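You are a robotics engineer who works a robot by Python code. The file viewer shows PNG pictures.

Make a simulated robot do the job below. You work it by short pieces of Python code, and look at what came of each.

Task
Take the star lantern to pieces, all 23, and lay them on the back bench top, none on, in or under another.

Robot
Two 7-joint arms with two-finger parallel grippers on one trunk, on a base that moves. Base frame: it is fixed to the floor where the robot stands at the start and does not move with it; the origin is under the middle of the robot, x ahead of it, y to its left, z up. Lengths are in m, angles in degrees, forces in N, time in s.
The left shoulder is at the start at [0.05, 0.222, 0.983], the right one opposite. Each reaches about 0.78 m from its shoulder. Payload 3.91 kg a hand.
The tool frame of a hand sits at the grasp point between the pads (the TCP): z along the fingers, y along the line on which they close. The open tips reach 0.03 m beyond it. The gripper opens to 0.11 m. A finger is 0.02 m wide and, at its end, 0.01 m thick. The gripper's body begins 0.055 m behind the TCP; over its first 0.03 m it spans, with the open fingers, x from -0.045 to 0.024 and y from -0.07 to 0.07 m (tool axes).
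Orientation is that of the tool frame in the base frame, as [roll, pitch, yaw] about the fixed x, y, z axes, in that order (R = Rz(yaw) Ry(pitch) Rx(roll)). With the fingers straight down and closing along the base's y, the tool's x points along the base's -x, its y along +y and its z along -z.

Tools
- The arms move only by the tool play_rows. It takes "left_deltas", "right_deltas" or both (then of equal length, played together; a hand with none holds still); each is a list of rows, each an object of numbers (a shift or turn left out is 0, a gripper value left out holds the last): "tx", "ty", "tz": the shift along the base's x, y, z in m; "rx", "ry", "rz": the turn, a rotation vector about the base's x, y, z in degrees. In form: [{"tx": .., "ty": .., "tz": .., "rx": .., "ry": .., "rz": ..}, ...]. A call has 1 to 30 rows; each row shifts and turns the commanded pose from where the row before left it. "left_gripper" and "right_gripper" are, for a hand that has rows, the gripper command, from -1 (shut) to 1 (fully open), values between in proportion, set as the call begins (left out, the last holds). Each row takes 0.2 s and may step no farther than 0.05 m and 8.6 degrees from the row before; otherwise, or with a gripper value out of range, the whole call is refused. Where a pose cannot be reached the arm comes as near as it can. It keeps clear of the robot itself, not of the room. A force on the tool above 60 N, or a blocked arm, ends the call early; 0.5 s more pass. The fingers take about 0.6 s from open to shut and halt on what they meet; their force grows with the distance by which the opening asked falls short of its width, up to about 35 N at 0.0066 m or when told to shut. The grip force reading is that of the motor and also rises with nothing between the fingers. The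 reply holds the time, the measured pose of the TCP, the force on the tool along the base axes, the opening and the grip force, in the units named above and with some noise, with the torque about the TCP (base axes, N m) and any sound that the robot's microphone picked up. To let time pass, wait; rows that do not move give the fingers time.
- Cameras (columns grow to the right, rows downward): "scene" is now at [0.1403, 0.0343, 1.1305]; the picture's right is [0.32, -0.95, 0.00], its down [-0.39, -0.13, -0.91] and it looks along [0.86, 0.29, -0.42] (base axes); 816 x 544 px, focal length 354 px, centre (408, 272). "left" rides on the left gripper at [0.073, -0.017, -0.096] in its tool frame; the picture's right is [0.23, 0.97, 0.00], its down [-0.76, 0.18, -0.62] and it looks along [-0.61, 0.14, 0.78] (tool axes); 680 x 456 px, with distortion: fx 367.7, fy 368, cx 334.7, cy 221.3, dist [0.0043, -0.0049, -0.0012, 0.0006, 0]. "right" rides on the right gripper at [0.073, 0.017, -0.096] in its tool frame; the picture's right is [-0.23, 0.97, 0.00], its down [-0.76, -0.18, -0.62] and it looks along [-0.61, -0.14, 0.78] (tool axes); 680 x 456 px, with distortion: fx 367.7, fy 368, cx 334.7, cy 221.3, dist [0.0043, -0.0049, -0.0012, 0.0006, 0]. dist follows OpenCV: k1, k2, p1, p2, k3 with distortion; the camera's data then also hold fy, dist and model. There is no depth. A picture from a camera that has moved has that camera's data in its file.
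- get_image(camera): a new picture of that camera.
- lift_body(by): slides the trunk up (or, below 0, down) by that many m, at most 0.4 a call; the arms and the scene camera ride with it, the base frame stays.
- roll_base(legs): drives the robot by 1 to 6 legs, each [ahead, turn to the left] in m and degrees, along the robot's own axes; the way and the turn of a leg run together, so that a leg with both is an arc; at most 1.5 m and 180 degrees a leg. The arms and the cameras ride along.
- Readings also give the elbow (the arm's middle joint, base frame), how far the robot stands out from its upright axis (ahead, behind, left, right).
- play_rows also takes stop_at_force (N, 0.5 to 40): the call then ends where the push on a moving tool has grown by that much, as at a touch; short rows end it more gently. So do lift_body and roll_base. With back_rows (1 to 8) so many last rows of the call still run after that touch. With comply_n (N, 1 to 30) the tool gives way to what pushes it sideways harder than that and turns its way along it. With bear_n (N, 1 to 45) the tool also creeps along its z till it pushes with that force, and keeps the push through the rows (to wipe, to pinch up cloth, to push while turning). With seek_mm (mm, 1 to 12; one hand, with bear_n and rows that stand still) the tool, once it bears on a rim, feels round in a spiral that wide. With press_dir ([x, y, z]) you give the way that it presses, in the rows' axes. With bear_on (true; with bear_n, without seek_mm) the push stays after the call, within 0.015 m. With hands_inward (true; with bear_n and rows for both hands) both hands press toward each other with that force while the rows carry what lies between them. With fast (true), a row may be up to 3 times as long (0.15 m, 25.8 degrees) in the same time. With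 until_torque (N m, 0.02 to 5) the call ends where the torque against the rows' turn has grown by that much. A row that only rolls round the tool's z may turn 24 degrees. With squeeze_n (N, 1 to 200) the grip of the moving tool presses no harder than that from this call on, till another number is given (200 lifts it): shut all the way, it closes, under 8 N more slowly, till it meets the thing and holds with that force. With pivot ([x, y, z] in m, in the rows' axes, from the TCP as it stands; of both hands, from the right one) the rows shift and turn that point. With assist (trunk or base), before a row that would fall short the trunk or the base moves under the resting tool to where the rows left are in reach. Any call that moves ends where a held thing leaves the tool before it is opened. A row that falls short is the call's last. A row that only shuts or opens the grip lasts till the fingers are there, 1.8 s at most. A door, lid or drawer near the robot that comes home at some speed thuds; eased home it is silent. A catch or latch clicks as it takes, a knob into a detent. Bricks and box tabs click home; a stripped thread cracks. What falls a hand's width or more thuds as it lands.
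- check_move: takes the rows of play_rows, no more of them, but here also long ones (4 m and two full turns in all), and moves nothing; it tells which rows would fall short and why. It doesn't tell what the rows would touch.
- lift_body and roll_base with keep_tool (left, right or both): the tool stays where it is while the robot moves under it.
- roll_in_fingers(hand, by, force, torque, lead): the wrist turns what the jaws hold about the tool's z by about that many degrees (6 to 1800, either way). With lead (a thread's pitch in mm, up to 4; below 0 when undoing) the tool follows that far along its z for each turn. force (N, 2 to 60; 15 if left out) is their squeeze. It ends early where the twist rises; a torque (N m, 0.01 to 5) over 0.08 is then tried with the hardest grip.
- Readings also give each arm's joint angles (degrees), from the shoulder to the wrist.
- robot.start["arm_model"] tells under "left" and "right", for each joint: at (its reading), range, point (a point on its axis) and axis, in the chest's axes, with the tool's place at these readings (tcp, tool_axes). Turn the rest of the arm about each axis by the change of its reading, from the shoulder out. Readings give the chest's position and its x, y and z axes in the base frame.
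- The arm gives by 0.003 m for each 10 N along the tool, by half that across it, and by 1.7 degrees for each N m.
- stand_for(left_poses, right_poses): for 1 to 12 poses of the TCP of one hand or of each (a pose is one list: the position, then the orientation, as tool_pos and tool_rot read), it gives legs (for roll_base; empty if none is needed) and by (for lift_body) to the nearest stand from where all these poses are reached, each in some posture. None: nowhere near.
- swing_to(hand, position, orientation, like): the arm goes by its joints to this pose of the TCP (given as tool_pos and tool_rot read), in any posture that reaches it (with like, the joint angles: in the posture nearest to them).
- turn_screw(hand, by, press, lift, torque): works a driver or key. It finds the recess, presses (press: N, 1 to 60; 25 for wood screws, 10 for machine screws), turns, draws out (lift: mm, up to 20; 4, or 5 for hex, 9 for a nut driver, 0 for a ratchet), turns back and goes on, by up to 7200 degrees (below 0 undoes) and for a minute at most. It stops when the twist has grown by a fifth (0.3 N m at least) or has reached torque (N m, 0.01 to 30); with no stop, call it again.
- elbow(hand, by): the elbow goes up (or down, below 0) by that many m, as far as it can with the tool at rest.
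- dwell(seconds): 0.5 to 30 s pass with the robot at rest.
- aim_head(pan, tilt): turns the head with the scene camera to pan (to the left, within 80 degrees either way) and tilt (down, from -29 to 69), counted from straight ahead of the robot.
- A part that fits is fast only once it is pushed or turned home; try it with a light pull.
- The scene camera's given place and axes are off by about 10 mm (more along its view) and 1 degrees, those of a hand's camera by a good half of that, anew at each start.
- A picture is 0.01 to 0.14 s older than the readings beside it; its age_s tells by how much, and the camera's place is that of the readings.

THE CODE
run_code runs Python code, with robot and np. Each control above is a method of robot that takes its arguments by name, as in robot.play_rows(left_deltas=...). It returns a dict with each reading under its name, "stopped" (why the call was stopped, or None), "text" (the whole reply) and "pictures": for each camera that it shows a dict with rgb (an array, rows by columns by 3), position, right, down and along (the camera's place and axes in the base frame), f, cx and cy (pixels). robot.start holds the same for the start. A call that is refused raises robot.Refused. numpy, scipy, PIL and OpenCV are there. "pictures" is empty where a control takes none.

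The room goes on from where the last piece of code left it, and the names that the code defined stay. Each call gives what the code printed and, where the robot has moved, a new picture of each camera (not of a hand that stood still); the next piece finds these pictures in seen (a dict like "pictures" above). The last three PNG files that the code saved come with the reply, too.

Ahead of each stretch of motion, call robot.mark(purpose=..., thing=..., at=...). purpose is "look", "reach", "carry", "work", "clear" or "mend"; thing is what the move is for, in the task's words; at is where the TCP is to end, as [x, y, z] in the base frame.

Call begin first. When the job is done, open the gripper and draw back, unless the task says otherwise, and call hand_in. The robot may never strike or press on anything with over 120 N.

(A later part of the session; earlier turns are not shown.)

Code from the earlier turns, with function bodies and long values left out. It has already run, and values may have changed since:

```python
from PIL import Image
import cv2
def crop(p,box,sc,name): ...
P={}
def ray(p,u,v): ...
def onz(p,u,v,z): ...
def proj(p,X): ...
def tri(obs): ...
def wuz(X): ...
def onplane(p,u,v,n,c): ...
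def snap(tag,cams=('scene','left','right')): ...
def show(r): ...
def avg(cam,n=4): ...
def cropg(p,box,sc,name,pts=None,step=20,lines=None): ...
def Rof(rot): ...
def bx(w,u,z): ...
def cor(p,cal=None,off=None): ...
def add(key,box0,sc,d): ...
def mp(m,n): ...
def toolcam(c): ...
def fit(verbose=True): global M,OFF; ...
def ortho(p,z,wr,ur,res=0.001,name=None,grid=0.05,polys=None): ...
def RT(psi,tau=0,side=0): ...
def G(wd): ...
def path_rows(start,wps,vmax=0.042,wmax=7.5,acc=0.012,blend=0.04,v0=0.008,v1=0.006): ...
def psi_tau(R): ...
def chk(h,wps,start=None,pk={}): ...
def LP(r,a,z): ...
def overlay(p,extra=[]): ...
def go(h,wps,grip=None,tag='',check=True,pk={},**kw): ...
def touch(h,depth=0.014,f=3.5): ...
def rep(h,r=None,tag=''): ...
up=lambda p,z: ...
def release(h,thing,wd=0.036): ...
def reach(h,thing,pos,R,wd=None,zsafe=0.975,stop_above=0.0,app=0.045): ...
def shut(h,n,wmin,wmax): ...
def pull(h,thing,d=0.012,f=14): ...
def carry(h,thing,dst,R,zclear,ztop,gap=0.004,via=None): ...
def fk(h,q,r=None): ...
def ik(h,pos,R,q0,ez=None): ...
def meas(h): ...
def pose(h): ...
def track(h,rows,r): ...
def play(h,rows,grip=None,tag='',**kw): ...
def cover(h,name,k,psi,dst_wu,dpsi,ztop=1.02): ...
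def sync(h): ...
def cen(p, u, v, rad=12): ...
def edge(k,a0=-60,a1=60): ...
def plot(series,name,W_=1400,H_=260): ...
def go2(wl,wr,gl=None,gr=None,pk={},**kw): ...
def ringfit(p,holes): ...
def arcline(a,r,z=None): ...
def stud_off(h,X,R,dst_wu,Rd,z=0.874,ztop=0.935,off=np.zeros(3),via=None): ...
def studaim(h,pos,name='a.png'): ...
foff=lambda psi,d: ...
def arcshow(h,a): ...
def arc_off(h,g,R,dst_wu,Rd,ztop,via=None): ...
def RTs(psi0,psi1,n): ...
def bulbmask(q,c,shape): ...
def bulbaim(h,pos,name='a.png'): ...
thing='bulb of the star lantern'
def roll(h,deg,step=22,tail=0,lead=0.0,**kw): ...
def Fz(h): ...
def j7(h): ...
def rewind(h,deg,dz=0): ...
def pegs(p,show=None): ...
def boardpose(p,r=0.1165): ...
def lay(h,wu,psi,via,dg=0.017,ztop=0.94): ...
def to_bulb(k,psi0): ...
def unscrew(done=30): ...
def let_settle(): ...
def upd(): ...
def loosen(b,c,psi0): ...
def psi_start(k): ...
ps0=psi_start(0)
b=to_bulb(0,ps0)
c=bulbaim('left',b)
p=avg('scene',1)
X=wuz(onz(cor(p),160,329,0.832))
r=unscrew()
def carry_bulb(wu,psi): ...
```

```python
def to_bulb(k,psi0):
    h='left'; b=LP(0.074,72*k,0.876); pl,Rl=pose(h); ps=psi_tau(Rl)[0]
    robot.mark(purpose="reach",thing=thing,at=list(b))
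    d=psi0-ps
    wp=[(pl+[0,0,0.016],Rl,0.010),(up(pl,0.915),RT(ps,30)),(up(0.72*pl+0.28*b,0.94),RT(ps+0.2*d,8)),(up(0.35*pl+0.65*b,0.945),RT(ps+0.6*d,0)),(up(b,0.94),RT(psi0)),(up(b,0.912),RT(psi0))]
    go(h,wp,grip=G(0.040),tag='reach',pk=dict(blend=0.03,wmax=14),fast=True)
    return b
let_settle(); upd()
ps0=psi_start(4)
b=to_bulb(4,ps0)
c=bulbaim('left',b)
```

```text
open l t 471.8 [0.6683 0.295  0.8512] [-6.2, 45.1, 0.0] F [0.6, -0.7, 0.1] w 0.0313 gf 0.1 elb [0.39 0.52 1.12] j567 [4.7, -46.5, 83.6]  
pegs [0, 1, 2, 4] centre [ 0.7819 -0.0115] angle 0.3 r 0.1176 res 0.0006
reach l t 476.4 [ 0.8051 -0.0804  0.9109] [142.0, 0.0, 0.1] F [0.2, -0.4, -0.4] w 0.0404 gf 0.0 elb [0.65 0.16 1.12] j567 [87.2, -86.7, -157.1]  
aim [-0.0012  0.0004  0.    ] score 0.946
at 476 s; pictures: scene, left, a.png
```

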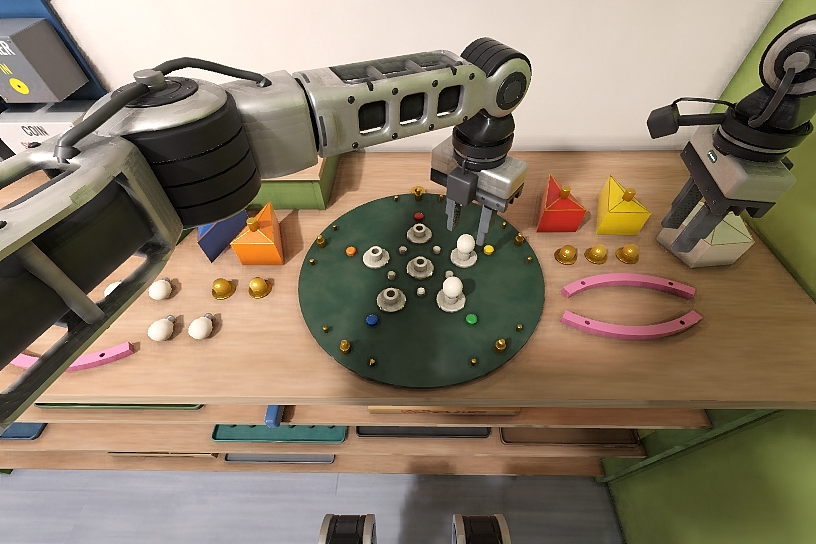

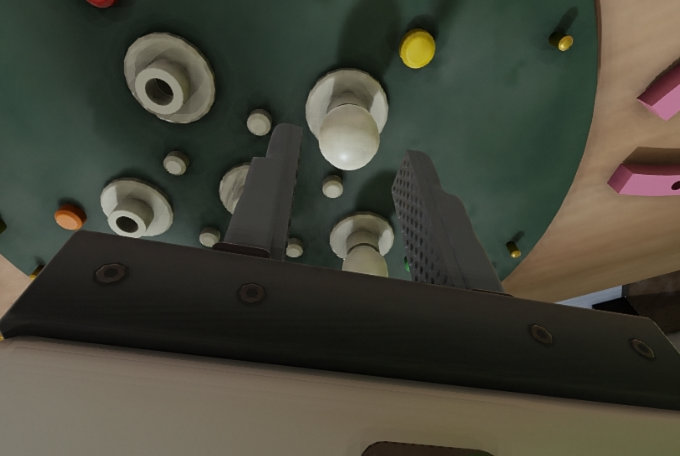

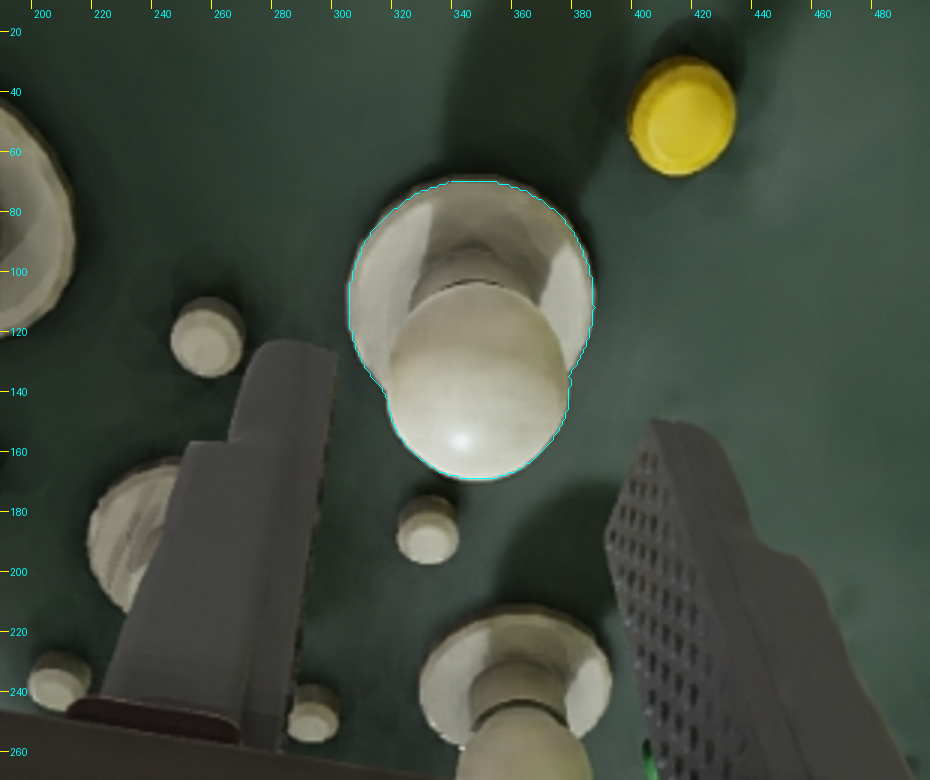

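```python
p=avg('scene',1); X=wuz(onz(cor(p),200,328,0.832)); print('last bulb',X)
loosen(b,c,ps0)
r=unscrew(); assert not r['stopped']
carry_bulb((0.68,min(0.245,X[1]-0.050)),-6)
```

```text
last bulb [0.6726 0.2927 0.832 ]
down l t 477.4 [ 0.8044 -0.0821  0.8747] [142.1, -0.1, 0.1] F [-0.3, -0.3, -0.6] w 0.0404 gf 0.1 elb [0.65 0.16 1.11] j567 [86.5, -82.7, -157.5]  
shut l t 478.8 [ 0.8048 -0.0817  0.8748] [142.1, 0.0, 0.1] F [-1.5, 1.4, 0.1] w 0.0251 gf 20.9 elb [0.65 0.16 1.11] j567 [86.5, -82.8, -157.6]  
loosen l t 480.2 [ 0.8048 -0.0819  0.875 ] [172.2, -0.1, 0.2] F [-0.1, -0.2, 2.6] w 0.0251 gf 21.4 elb [0.64 0.16 1.1 ] j567 [84.7, -83.6, -127.5]  
   M [0.01, 0.05, 0.01]
peg shift [0.0011 0.001 ]
roll l t 483.2 [ 0.8044 -0.0818  0.8785] [106.1, 0.1, -0.1] F [-1.3, 2.4, 3.9] w 0.0251 gf 21.3 elb [0.64 0.16 1.09] j567 [81.0, -85.9, 166.3]  
    M [0.0, 0.07, -0.02] meanF None
open l t 484.1 [ 0.8043 -0.0819  0.8784] [106.4, 0.1, 0.0] F [-0.3, -0.9, -0.2] w 0.035 gf 0.1 elb [0.64 0.16 1.09] j567 [80.9, -86.0, 166.5]  
roll l t 486.8 [ 0.8038 -0.0827  0.8775] [-157.4, 0.3, 0.1] F [0.3, -0.2, 0.4] w 0.035 gf 0.1 elb [0.65 0.16 1.1 ] j567 [84.6, -84.0, -96.9]  
    M [0.0, 0.04, 0.02] meanF None
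shut l t 487.7 [ 0.8037 -0.0826  0.8775] [-157.0, 0.2, 0.1] F [-1.0, 0.2, 0.1] w 0.0253 gf 20.5 elb [0.65 0.16 1.1 ] j567 [84.5, -84.0, -96.6]  
roll l t 490.6 [ 0.8046 -0.0793  0.8803] [105.9, 0.2, 0.1] F [-2.6, 3.7, 2.6] w 0.0253 gf 20.4 elb [0.64 0.16 1.09] j567 [79.5, -86.8, 165.9]  
    M [-0.04, 0.04, -0.03] meanF None
open l t 491.5 [ 0.8047 -0.0791  0.8802] [106.1, 0.1, 0.1] F [0.8, -0.2, 0.3] w 0.035 gf 0.1 elb [0.64 0.16 1.09] j567 [79.5, -86.8, 166.3]  
roll l t 494.2 [ 0.8042 -0.0826  0.8776] [-157.3, -0.1, -0.2] F [-0.1, 0.6, -0.1] w 0.035 gf 0.1 elb [0.65 0.16 1.1 ] j567 [86.0, -83.6, -96.7]  
    M [0.0, -0.01, 0.0] meanF None
shut l t 495.1 [ 0.8043 -0.0822  0.8776] [-157.0, -0.1, -0.2] F [0.2, -0.1, 0.1] w 0.0252 gf 20.4 elb [0.65 0.16 1.1 ] j567 [85.9, -83.7, -96.3]  
roll l t 498.0 [ 0.8043 -0.0807  0.8806] [106.1, 0.2, -0.2] F [-2.1, 2.1, -0.1] w 0.0252 gf 19.7 elb [0.64 0.16 1.09] j567 [78.8, -86.9, 166.4]  
    M [-0.01, 0.03, -0.05] meanF None
open l t 498.5 [ 0.8033 -0.0821  0.8806] [105.7, 0.1, -0.1] F [0.5, -0.1, -0.8] w 0.0349 gf 0.0 elb [0.64 0.15 1.09] j567 [78.8, -86.9, 165.9]  
roll l t 501.2 [ 0.8034 -0.0819  0.8805] [-157.2, -0.2, 0.1] F [0.7, 0.1, 0.2] w 0.0349 gf 0.0 elb [0.64 0.16 1.1 ] j567 [85.6, -83.6, -96.5]  
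    M [0.01, 0.04, 0.02] meanF None
shut l t 502.1 [ 0.804  -0.0818  0.881 ] [-156.9, -0.1, 0.1] F [0.0, 0.1, 0.1] w 0.0251 gf 21.2 elb [0.64 0.16 1.1 ] j567 [85.6, -83.6, -96.2]  
roll l t 504.9 [ 0.8041 -0.0823  0.8821] [106.0, 0.2, 0.1] F [-1.2, 1.7, 3.3] w 0.0251 gf 20.7 elb [0.65 0.16 1.09] j567 [77.9, -87.8, 165.6]  
    M [-0.02, 0.0, 0.02] meanF None
pull l t 506.0 [ 0.8038 -0.0826  0.8929] [105.6, 0.1, 0.1] F [-0.4, 0.5, 0.4] w 0.0251 gf 21.2 elb [0.64 0.16 1.1 ] j567 [80.0, -88.1, 165.9]  
carry l t 510.9 [0.6692 0.2433 0.8564] [-6.0, 44.5, 0.1] F [0.6, -1.6, 0.4] w 0.0251 gf 20.5 elb [0.44 0.5  1.1 ] j567 [4.8, -59.9, 88.1]  
touch l t 512.2 [0.6695 0.2428 0.8498] [-6.0, 44.9, 0.1] F [0.4, 0.7, 0.2] w 0.0251 gf 20.3 elb [0.44 0.51 1.1 ] j567 [2.9, -59.5, 89.1] STOP stopped in row 4 (left hand): the force on the tool changed by as much
at 512 s; pictures: scene, left
```

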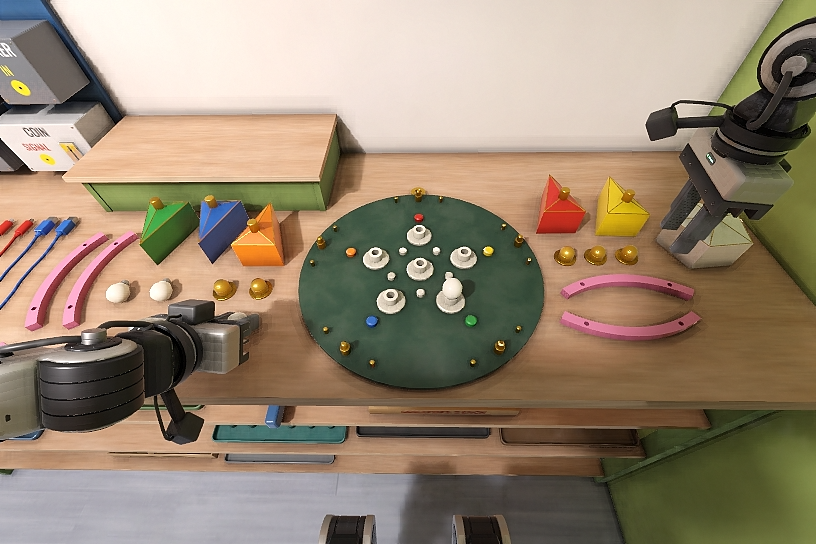

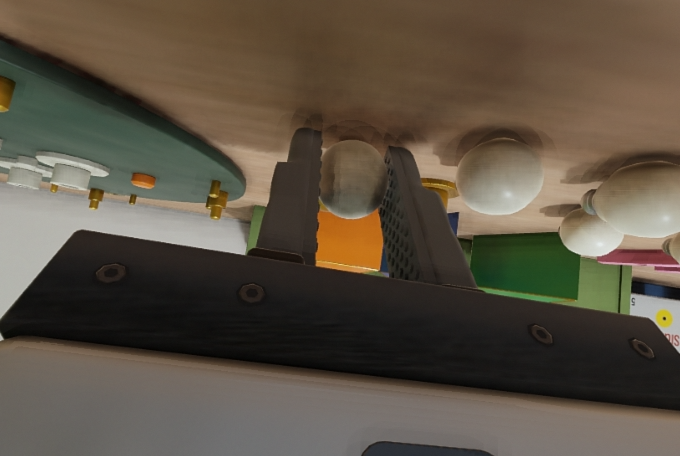

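```python
let_settle(); upd()
ps0=psi_start(3)
b=to_bulb(3,ps0)
c=bulbaim('left',b)
```

```text
open l t 513.1 [0.6695 0.2428 0.8498] [-6.0, 44.9, 0.1] F [-0.5, -0.1, 0.5] w 0.0312 gf 0.1 elb [0.44 0.51 1.1 ] j567 [2.9, -59.5, 89.1]  
pegs [0, 1, 2] centre [ 0.7814 -0.0112] angle 0.2 r 0.1179 res 0.0007
reach l t 518.1 [ 0.7208 -0.0537  0.9127] [122.2, -0.0, -0.4] F [0.0, 0.1, 0.3] w 0.0401 gf 0.1 elb [0.66 0.22 1.14] j567 [88.8, -83.6, -156.7]  
aim [-0.0023  0.0016  0.    ] score 0.949
at 518 s; pictures: scene, left, a.png
```

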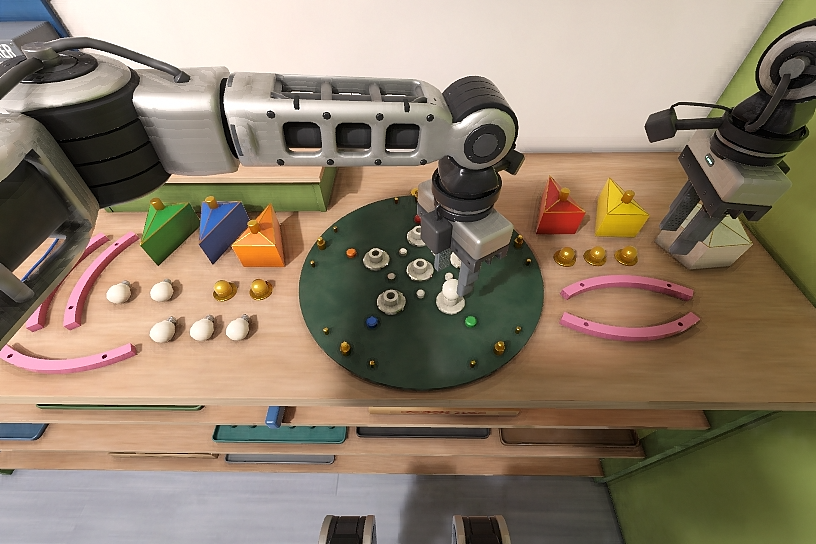

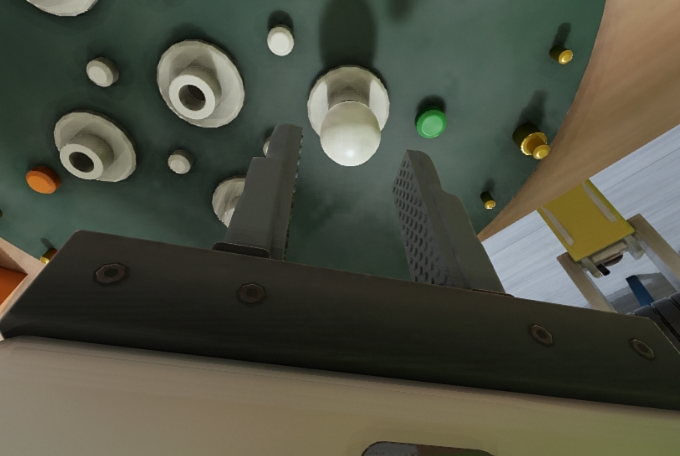

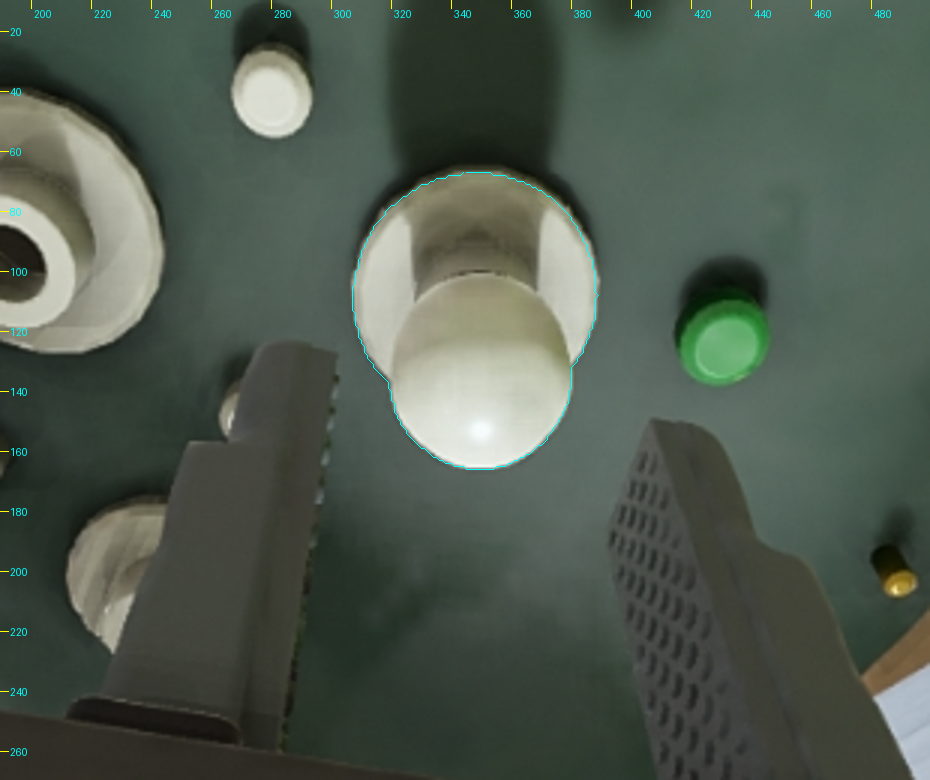

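```python
p=avg('scene',1); X=wuz(onz(cor(p),237,330,0.832)); print('last bulb',X)
loosen(b,c,ps0)
r=unscrew(); assert not r['stopped']
carry_bulb((0.677,min(0.197,X[1]-0.049)),-3)
```

```text
last bulb [0.672  0.2428 0.832 ]
down l t 519.1 [ 0.7195 -0.055   0.8773] [122.2, -0.1, -0.5] F [-0.4, 0.9, 0.3] w 0.0401 gf 0.0 elb [0.66 0.22 1.11] j567 [85.5, -80.6, -156.6]  
shut l t 519.8 [ 0.7205 -0.0539  0.8774] [122.3, 0.1, -0.1] F [3.2, 0.8, -0.1] w 0.0252 gf 18.6 elb [0.66 0.22 1.11] j567 [85.8, -80.8, -156.9]  
loosen l t 521.2 [ 0.7201 -0.0542  0.8776] [152.7, 0.1, -0.1] F [0.3, -0.3, 2.7] w 0.0251 gf 21.1 elb [0.66 0.22 1.11] j567 [85.6, -81.2, -126.8]  
   M [-0.01, 0.0, 0.0]
peg shift [0.0013 0.0015]
roll l t 524.1 [ 0.7206 -0.0532  0.8792] [85.8, 0.1, -0.1] F [1.1, 2.1, 2.6] w 0.0251 gf 20.6 elb [0.65 0.23 1.08] j567 [76.5, -89.5, 165.1]  
    M [0.0, -0.02, -0.02] meanF None
open l t 524.8 [ 0.72   -0.0536  0.8789] [86.0, 0.1, -0.1] F [-0.3, 0.7, 0.2] w 0.035 gf 0.0 elb [0.65 0.22 1.08] j567 [76.4, -89.5, 165.3]  
roll l t 527.4 [ 0.7201 -0.0534  0.8794] [-177.7, 0.1, -0.1] F [-0.4, -0.6, 0.3] w 0.035 gf 0.0 elb [0.65 0.22 1.11] j567 [85.5, -81.4, -97.0]  
    M [0.01, -0.01, -0.04] meanF None
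shut l t 528.4 [ 0.7215 -0.0544  0.8793] [-177.2, 0.0, 0.2] F [0.9, -0.4, -0.1] w 0.0248 gf 20.2 elb [0.65 0.22 1.11] j567 [85.4, -81.3, -96.7]  
roll l t 531.3 [ 0.72   -0.0544  0.8813] [85.7, -0.3, 0.4] F [-1.4, -2.1, 1.7] w 0.0248 gf 20.2 elb [0.65 0.23 1.08] j567 [78.4, -88.5, 165.2]  
    M [0.01, 0.03, -0.02] meanF None
open l t 531.8 [ 0.7212 -0.0524  0.8798] [85.9, -0.3, 0.2] F [-0.6, 0.2, 0.8] w 0.0351 gf 0.1 elb [0.65 0.23 1.08] j567 [78.3, -88.4, 165.1]  
roll l t 534.6 [ 0.7213 -0.0534  0.8796] [-177.5, 0.3, -0.1] F [0.5, 0.3, -0.2] w 0.0351 gf 0.0 elb [0.65 0.22 1.12] j567 [86.2, -81.5, -97.0]  
    M [0.0, 0.01, -0.01] meanF None
shut l t 535.6 [ 0.7206 -0.0545  0.8802] [-177.5, 0.3, -0.1] F [-0.8, -0.1, -0.9] w 0.0251 gf 20.0 elb [0.65 0.22 1.12] j567 [86.3, -81.5, -97.0]  
roll l t 538.4 [ 0.7212 -0.054   0.8822] [85.5, -0.4, -0.0] F [0.9, -3.0, 1.6] w 0.0251 gf 20.7 elb [0.65 0.23 1.08] j567 [78.3, -88.4, 165.2]  
    M [-0.02, 0.05, -0.01] meanF None
open l t 539.0 [ 0.721  -0.053   0.8806] [85.6, 0.2, 0.0] F [1.0, -0.4, 0.7] w 0.0352 gf 0.1 elb [0.65 0.22 1.08] j567 [78.2, -88.7, 165.3]  
roll l t 541.7 [ 0.7206 -0.0527  0.8814] [-177.7, 0.3, -0.0] F [-1.0, -0.1, -0.5] w 0.0352 gf 0.0 elb [0.65 0.22 1.11] j567 [85.4, -82.0, -97.4]  
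    M [0.02, 0.02, -0.01] meanF None
shut l t 542.6 [ 0.7208 -0.0526  0.8813] [-177.3, 0.4, 0.1] F [-0.3, -0.8, 0.1] w 0.025 gf 20.7 elb [0.65 0.22 1.11] j567 [85.4, -82.0, -97.0]  
roll l t 545.6 [ 0.7204 -0.0538  0.8828] [85.4, -0.3, 0.1] F [0.6, -0.2, 2.9] w 0.025 gf 20.5 elb [0.65 0.23 1.09] j567 [78.5, -88.2, 165.1]  
    M [0.03, -0.01, 0.01] meanF None
pull l t 546.7 [ 0.7211 -0.0542  0.8942] [85.4, -0.3, 0.1] F [0.2, 0.9, -0.1] w 0.025 gf 21.1 elb [0.65 0.23 1.09] j567 [79.2, -89.3, 165.3]  
carry l t 550.9 [0.6662 0.1946 0.8546] [-2.7, 45.1, 0.1] F [0.6, -0.1, -0.3] w 0.025 gf 20.6 elb [0.51 0.47 1.08] j567 [3.6, -75.7, 98.7]  
touch l t 552.1 [0.6664 0.1938 0.8526] [-2.7, 45.0, 0.1] F [-0.6, 0.5, 0.4] w 0.025 gf 20.2 elb [0.51 0.47 1.08] j567 [3.2, -75.5, 98.9] STOP stopped in row 4 (left hand): the force on the tool changed by as much
at 552 s; pictures: scene, left
```

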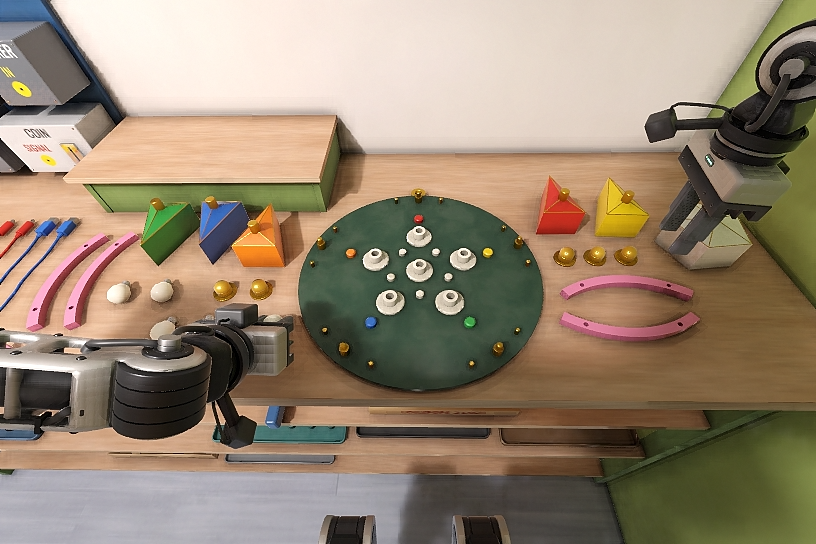

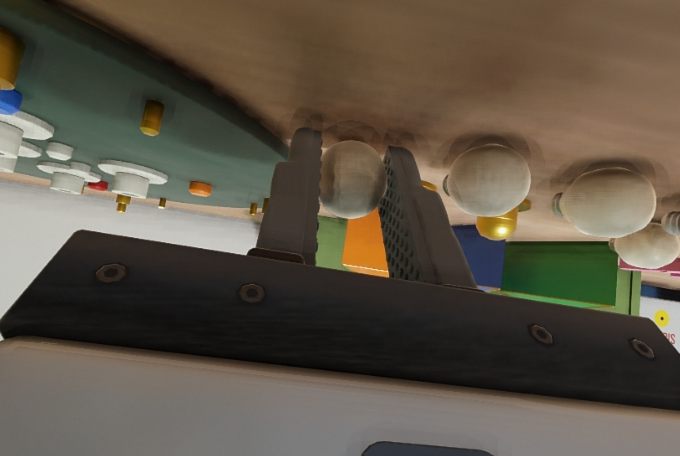

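```python
let_settle()
pl,Rl=pose('left'); ps=psi_tau(Rl)[0]; pr,Rr=pose('right')
endl=bx(0.70,0.25,1.04)
robot.mark(purpose="clear",thing="pieces of the star lantern",at=list(endl))
go('left',[(pl+[0,0,0.016],Rl,0.010),(up(pl,0.92),RT(ps,28))],grip=G(0.040),tag='up',pk=dict(blend=0.02,v1=0.02))
go2([(endl,RT(-20,0))],[(bx(0.76,-0.29,1.04),Rr)],gl=0.11,gr=0.11)
p=avg('scene',6); P['z_scene']=p
cropg(p,(0,170,408,410),4,'a.png',step=0); cropg(p,(380,160,790,400),4,'b.png',step=0)
ortho(p,0.825,(0.55,1.08),(-0.62,0.68),0.0008,'c.png')
```

```text
open l t 553.3 [0.6664 0.1938 0.8526] [-2.7, 45.0, 0.1] F [0.4, 0.6, 0.3] w 0.0313 gf 0.1 elb [0.51 0.47 1.08] j567 [3.2, -75.5, 98.9]  
up l t 555.0 [0.666  0.1927 0.9181] [-3.0, 27.9, 0.1] F [0.3, -0.4, -0.1] w 0.0401 gf 0.2 elb [0.51 0.48 1.13] j567 [48.7, -77.8, 83.1]  
 l t 556.8 [0.699  0.2508 1.0401] [-20.2, 0.1, -0.2] F [0.4, -0.2, -1.0] w 0.11 gf 0.1 elb [0.52 0.47 1.19] j567 [101.5, -97.6, 34.4]  
 r t 556.8 [ 0.7603 -0.2899  1.0392] [-99.1, -0.0, -0.3] F [-0.6, -0.4, -0.5] w 0.1099 gf 0.0 elb [ 0.54 -0.45  1.14] j567 [-88.4, 106.5, -39.4]
at 557 s; pictures: scene, right, left, a.png, b.png, c.png
```

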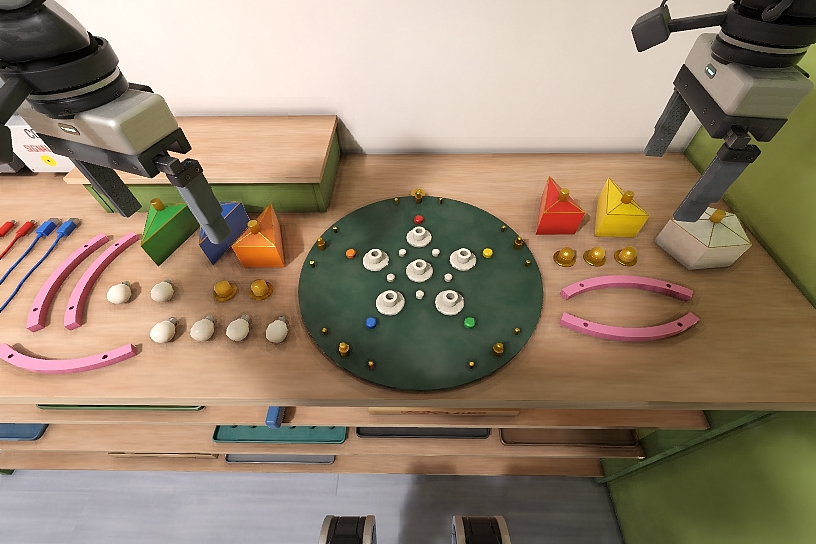

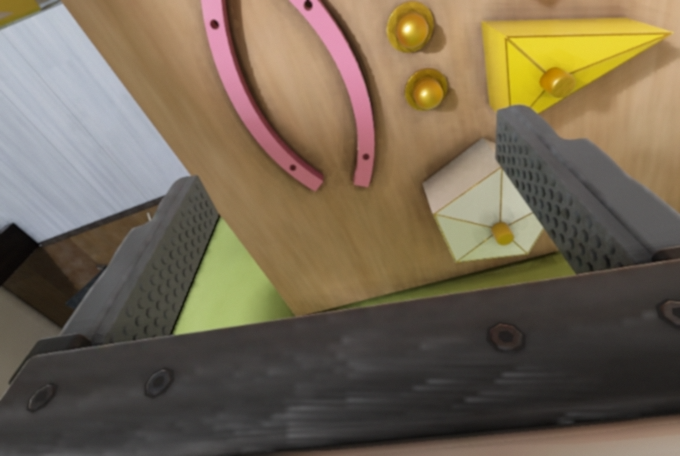

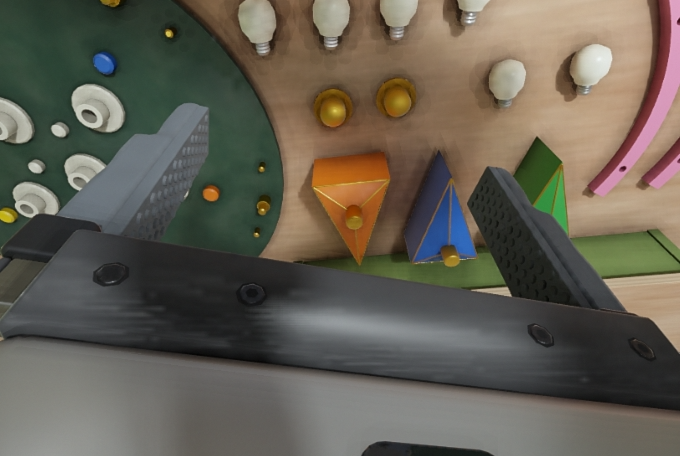

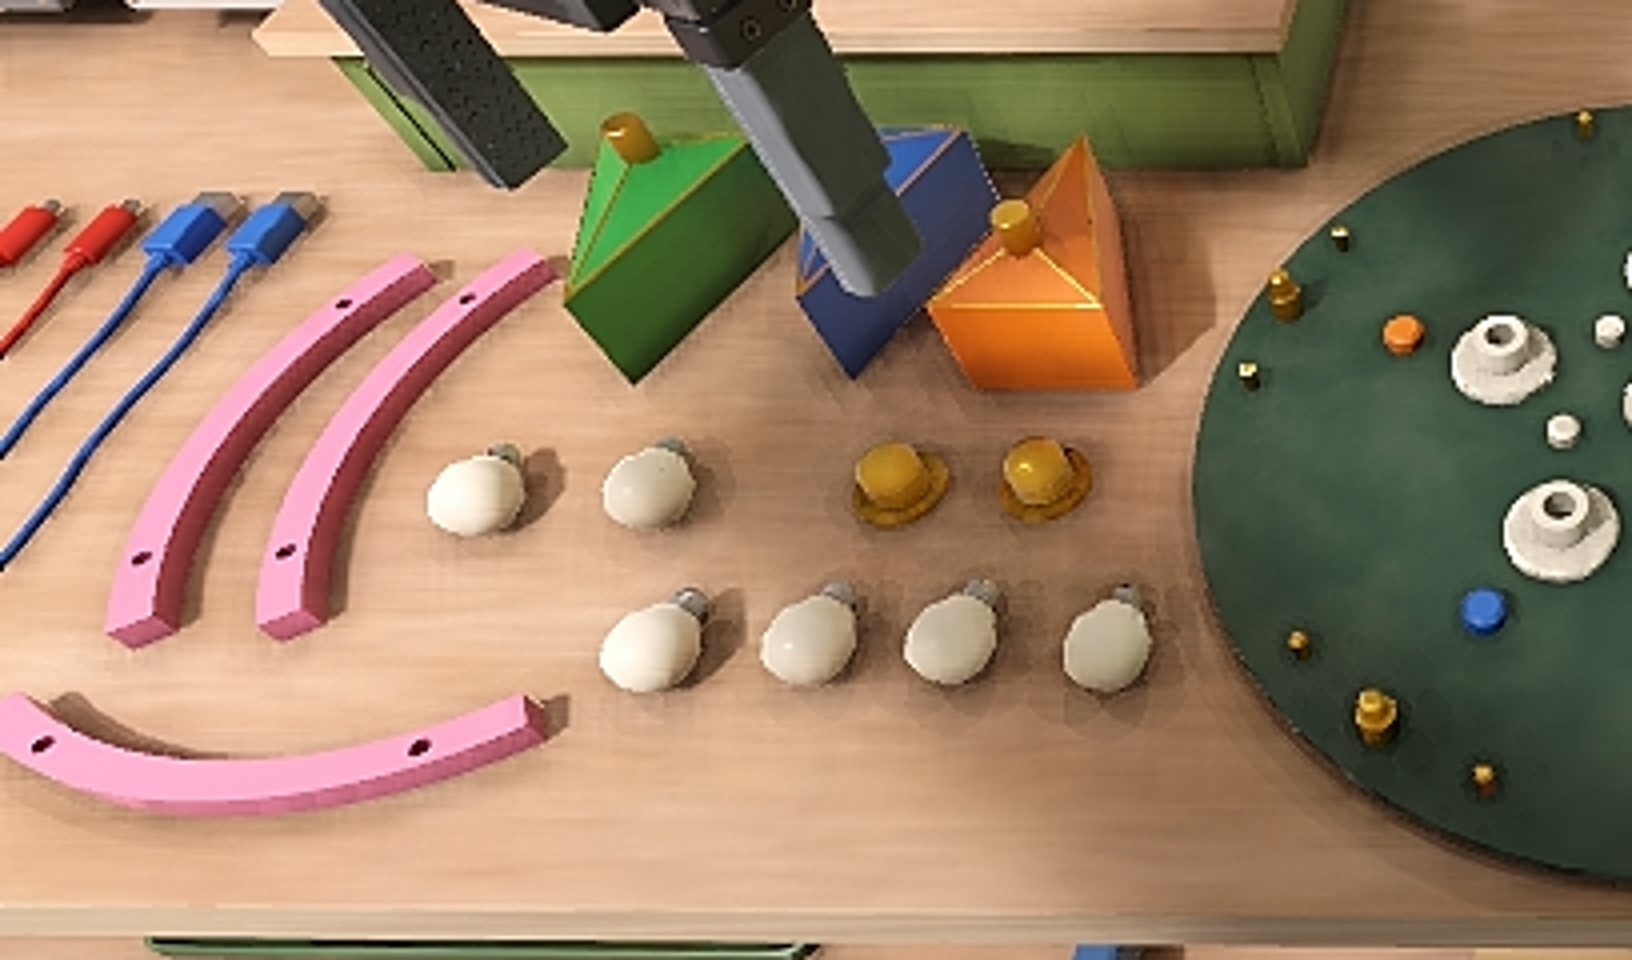

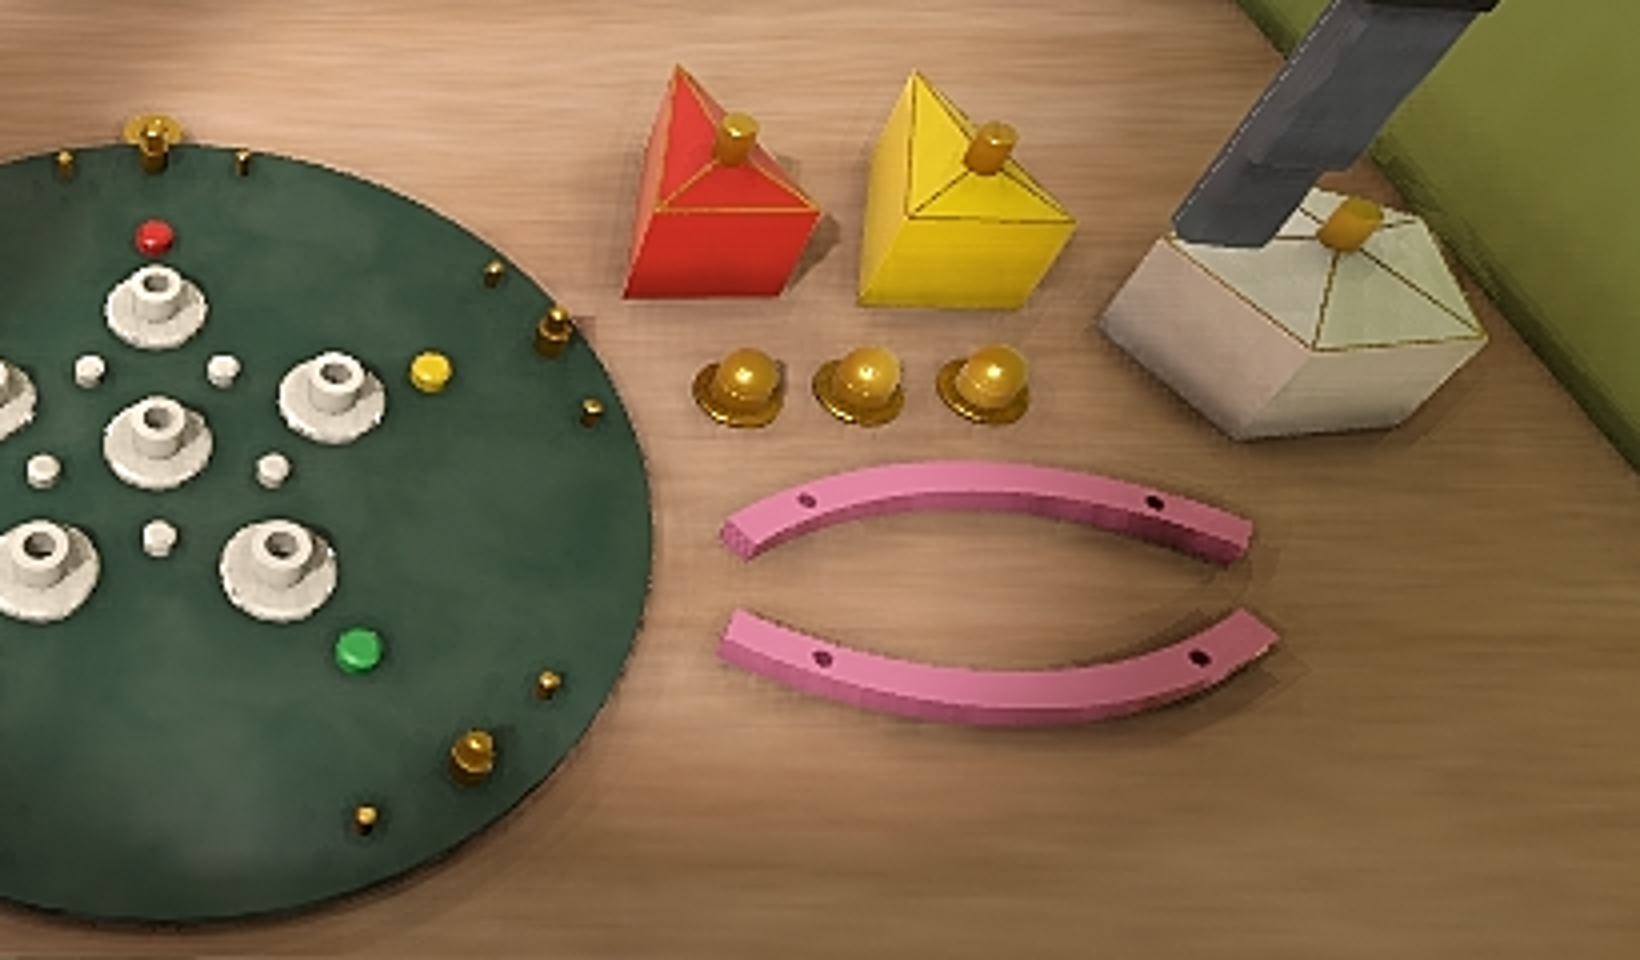

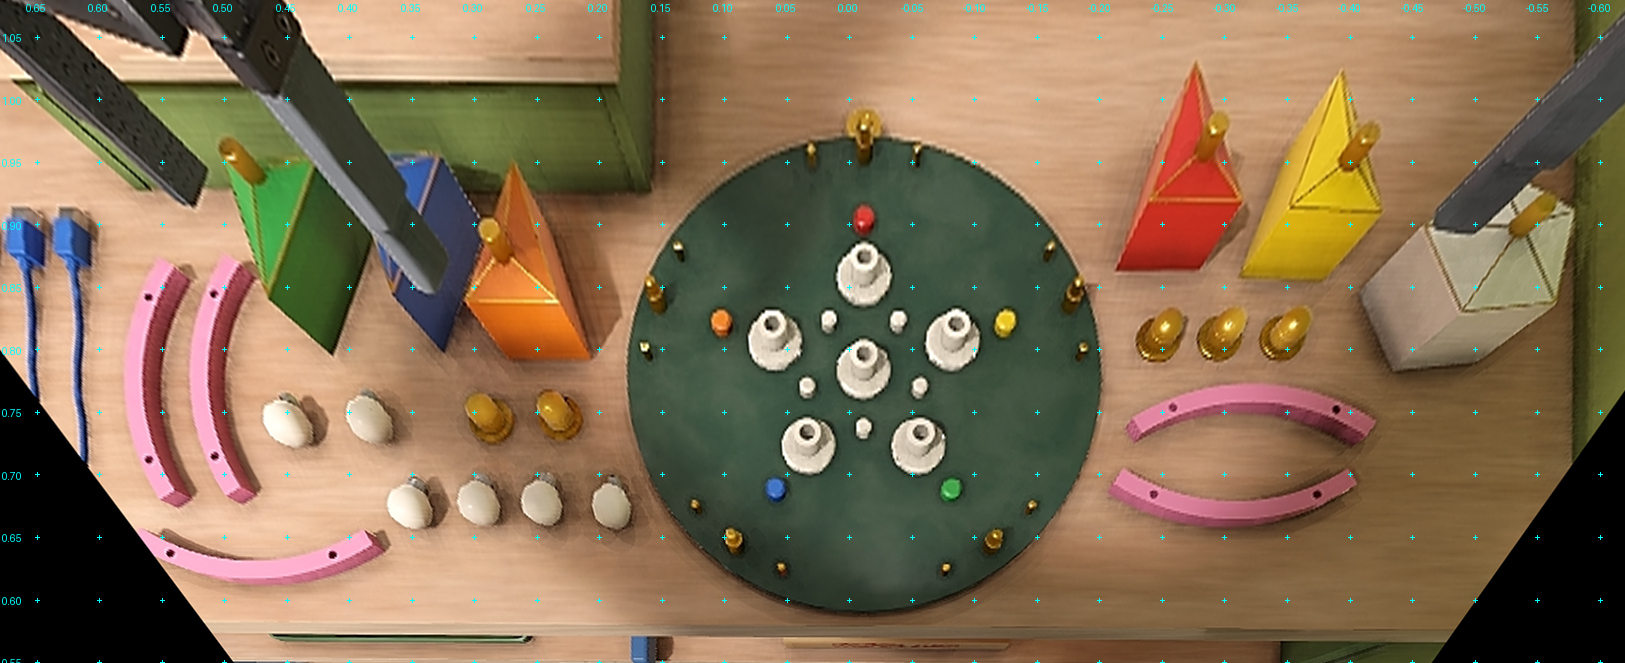

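```python
a0=avg('left',3); r=robot.dwell(seconds=2); a1=avg('left',3)
d=cv2.GaussianBlur(np.abs(a0['rgb'].astype(float)-a1['rgb']).mean(2),(0,0),2); print('largest change',d.max().round(1),'in bulb area',d[:120,220:630].max().round(1))
boardpose(avg('scene',3)); print(r['left_grip_width'],r['right_grip_width'],r['left_force'],r['right_force'])
```

```text
largest change 44.9 in bulb area 28.0
pegs [0, 1, 2, 4] centre [ 0.7809 -0.0103] angle -0.2 r 0.1175 res 0.0004
0.11 0.1099 [-0.6, -0.6, -0.4] [-0.1, -0.3, 0.9]
at 559 s; pictures: scene
```

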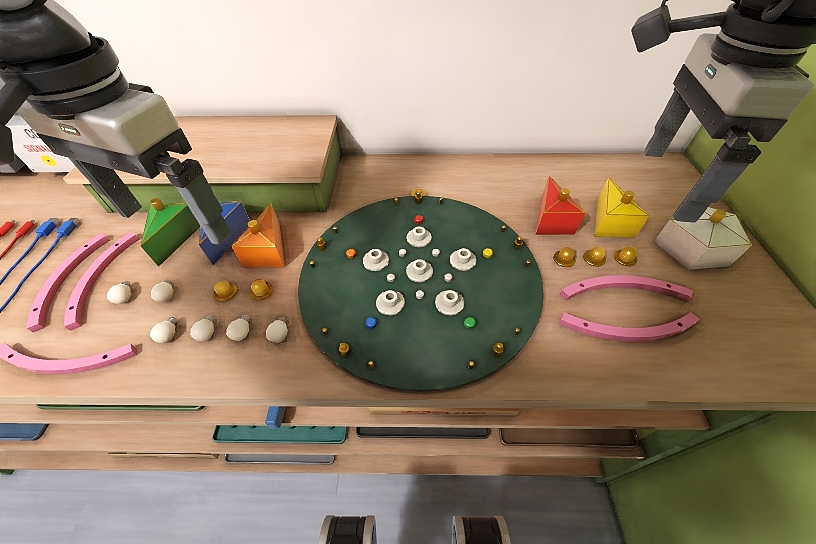

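```python
robot.dwell(seconds=3); a2=avg('left',3)
df=lambda x,y:np.clip(np.abs(x['rgb'].astype(float)-y['rgb']).mean(2)*5,0,255).astype(np.uint8)
im=Image.new('RGB',(1360,600))
im.paste(Image.fromarray(a1['rgb'][:300]),(0,0)); im.paste(Image.fromarray(a2['rgb'][:300]),(680,0))
im.paste(Image.fromarray(df(a0,a1)[:300]),(0,300)); im.paste(Image.fromarray(df(a1,a2)[:300]),(680,300)); im.save('a.png')
print(cv2.GaussianBlur(np.abs(a1['rgb'].astype(float)-a2['rgb']).mean(2),(0,0),2)[:120,220:630].max())
```

```text
18.00178197161981
at 562 s; pictures: scene, a.png
```

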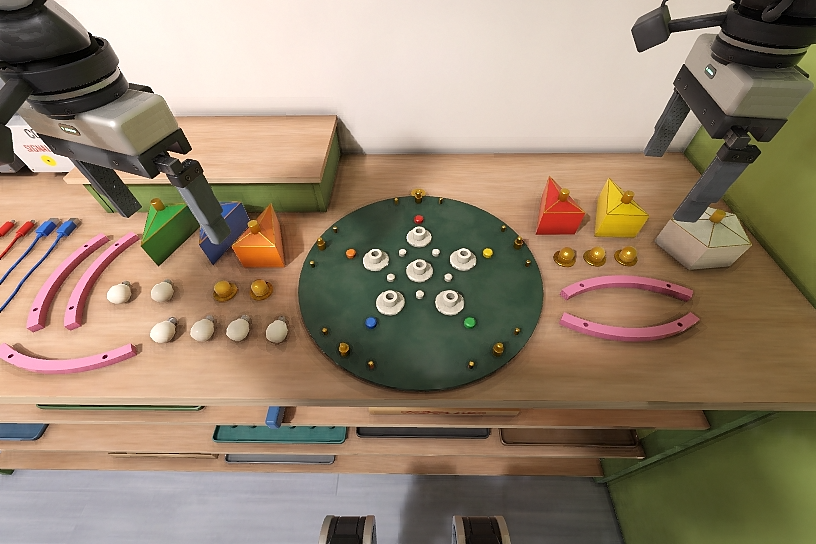

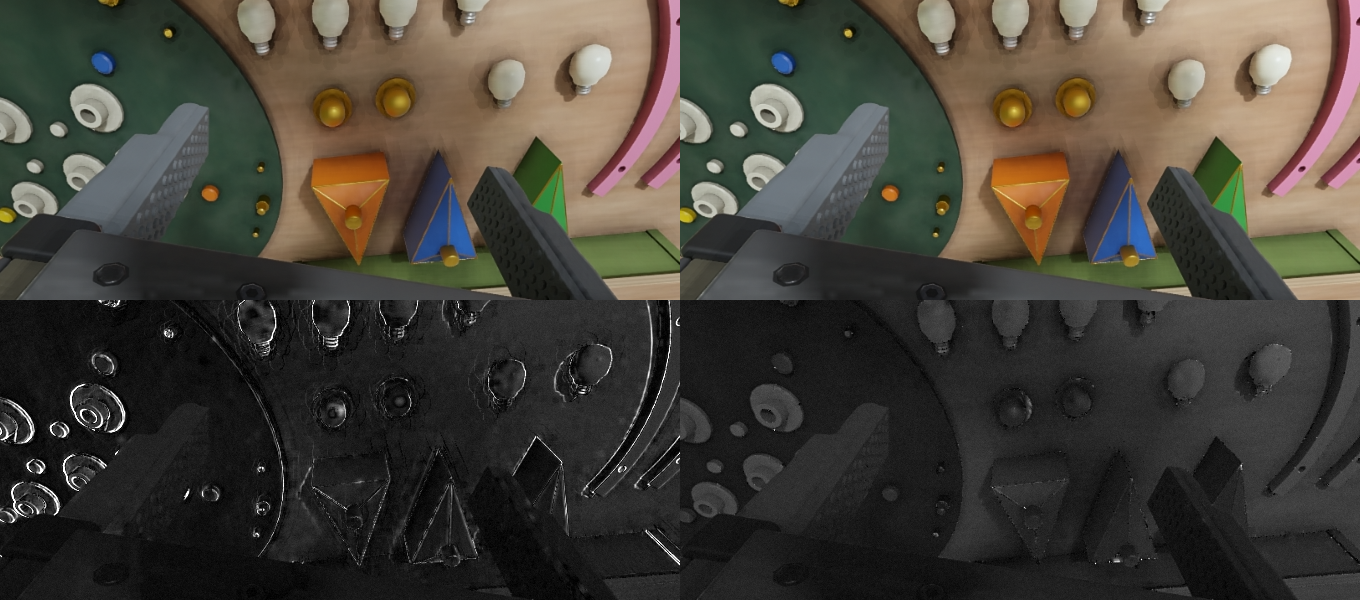

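Request:
hand_in()

```text
Handed in.
```

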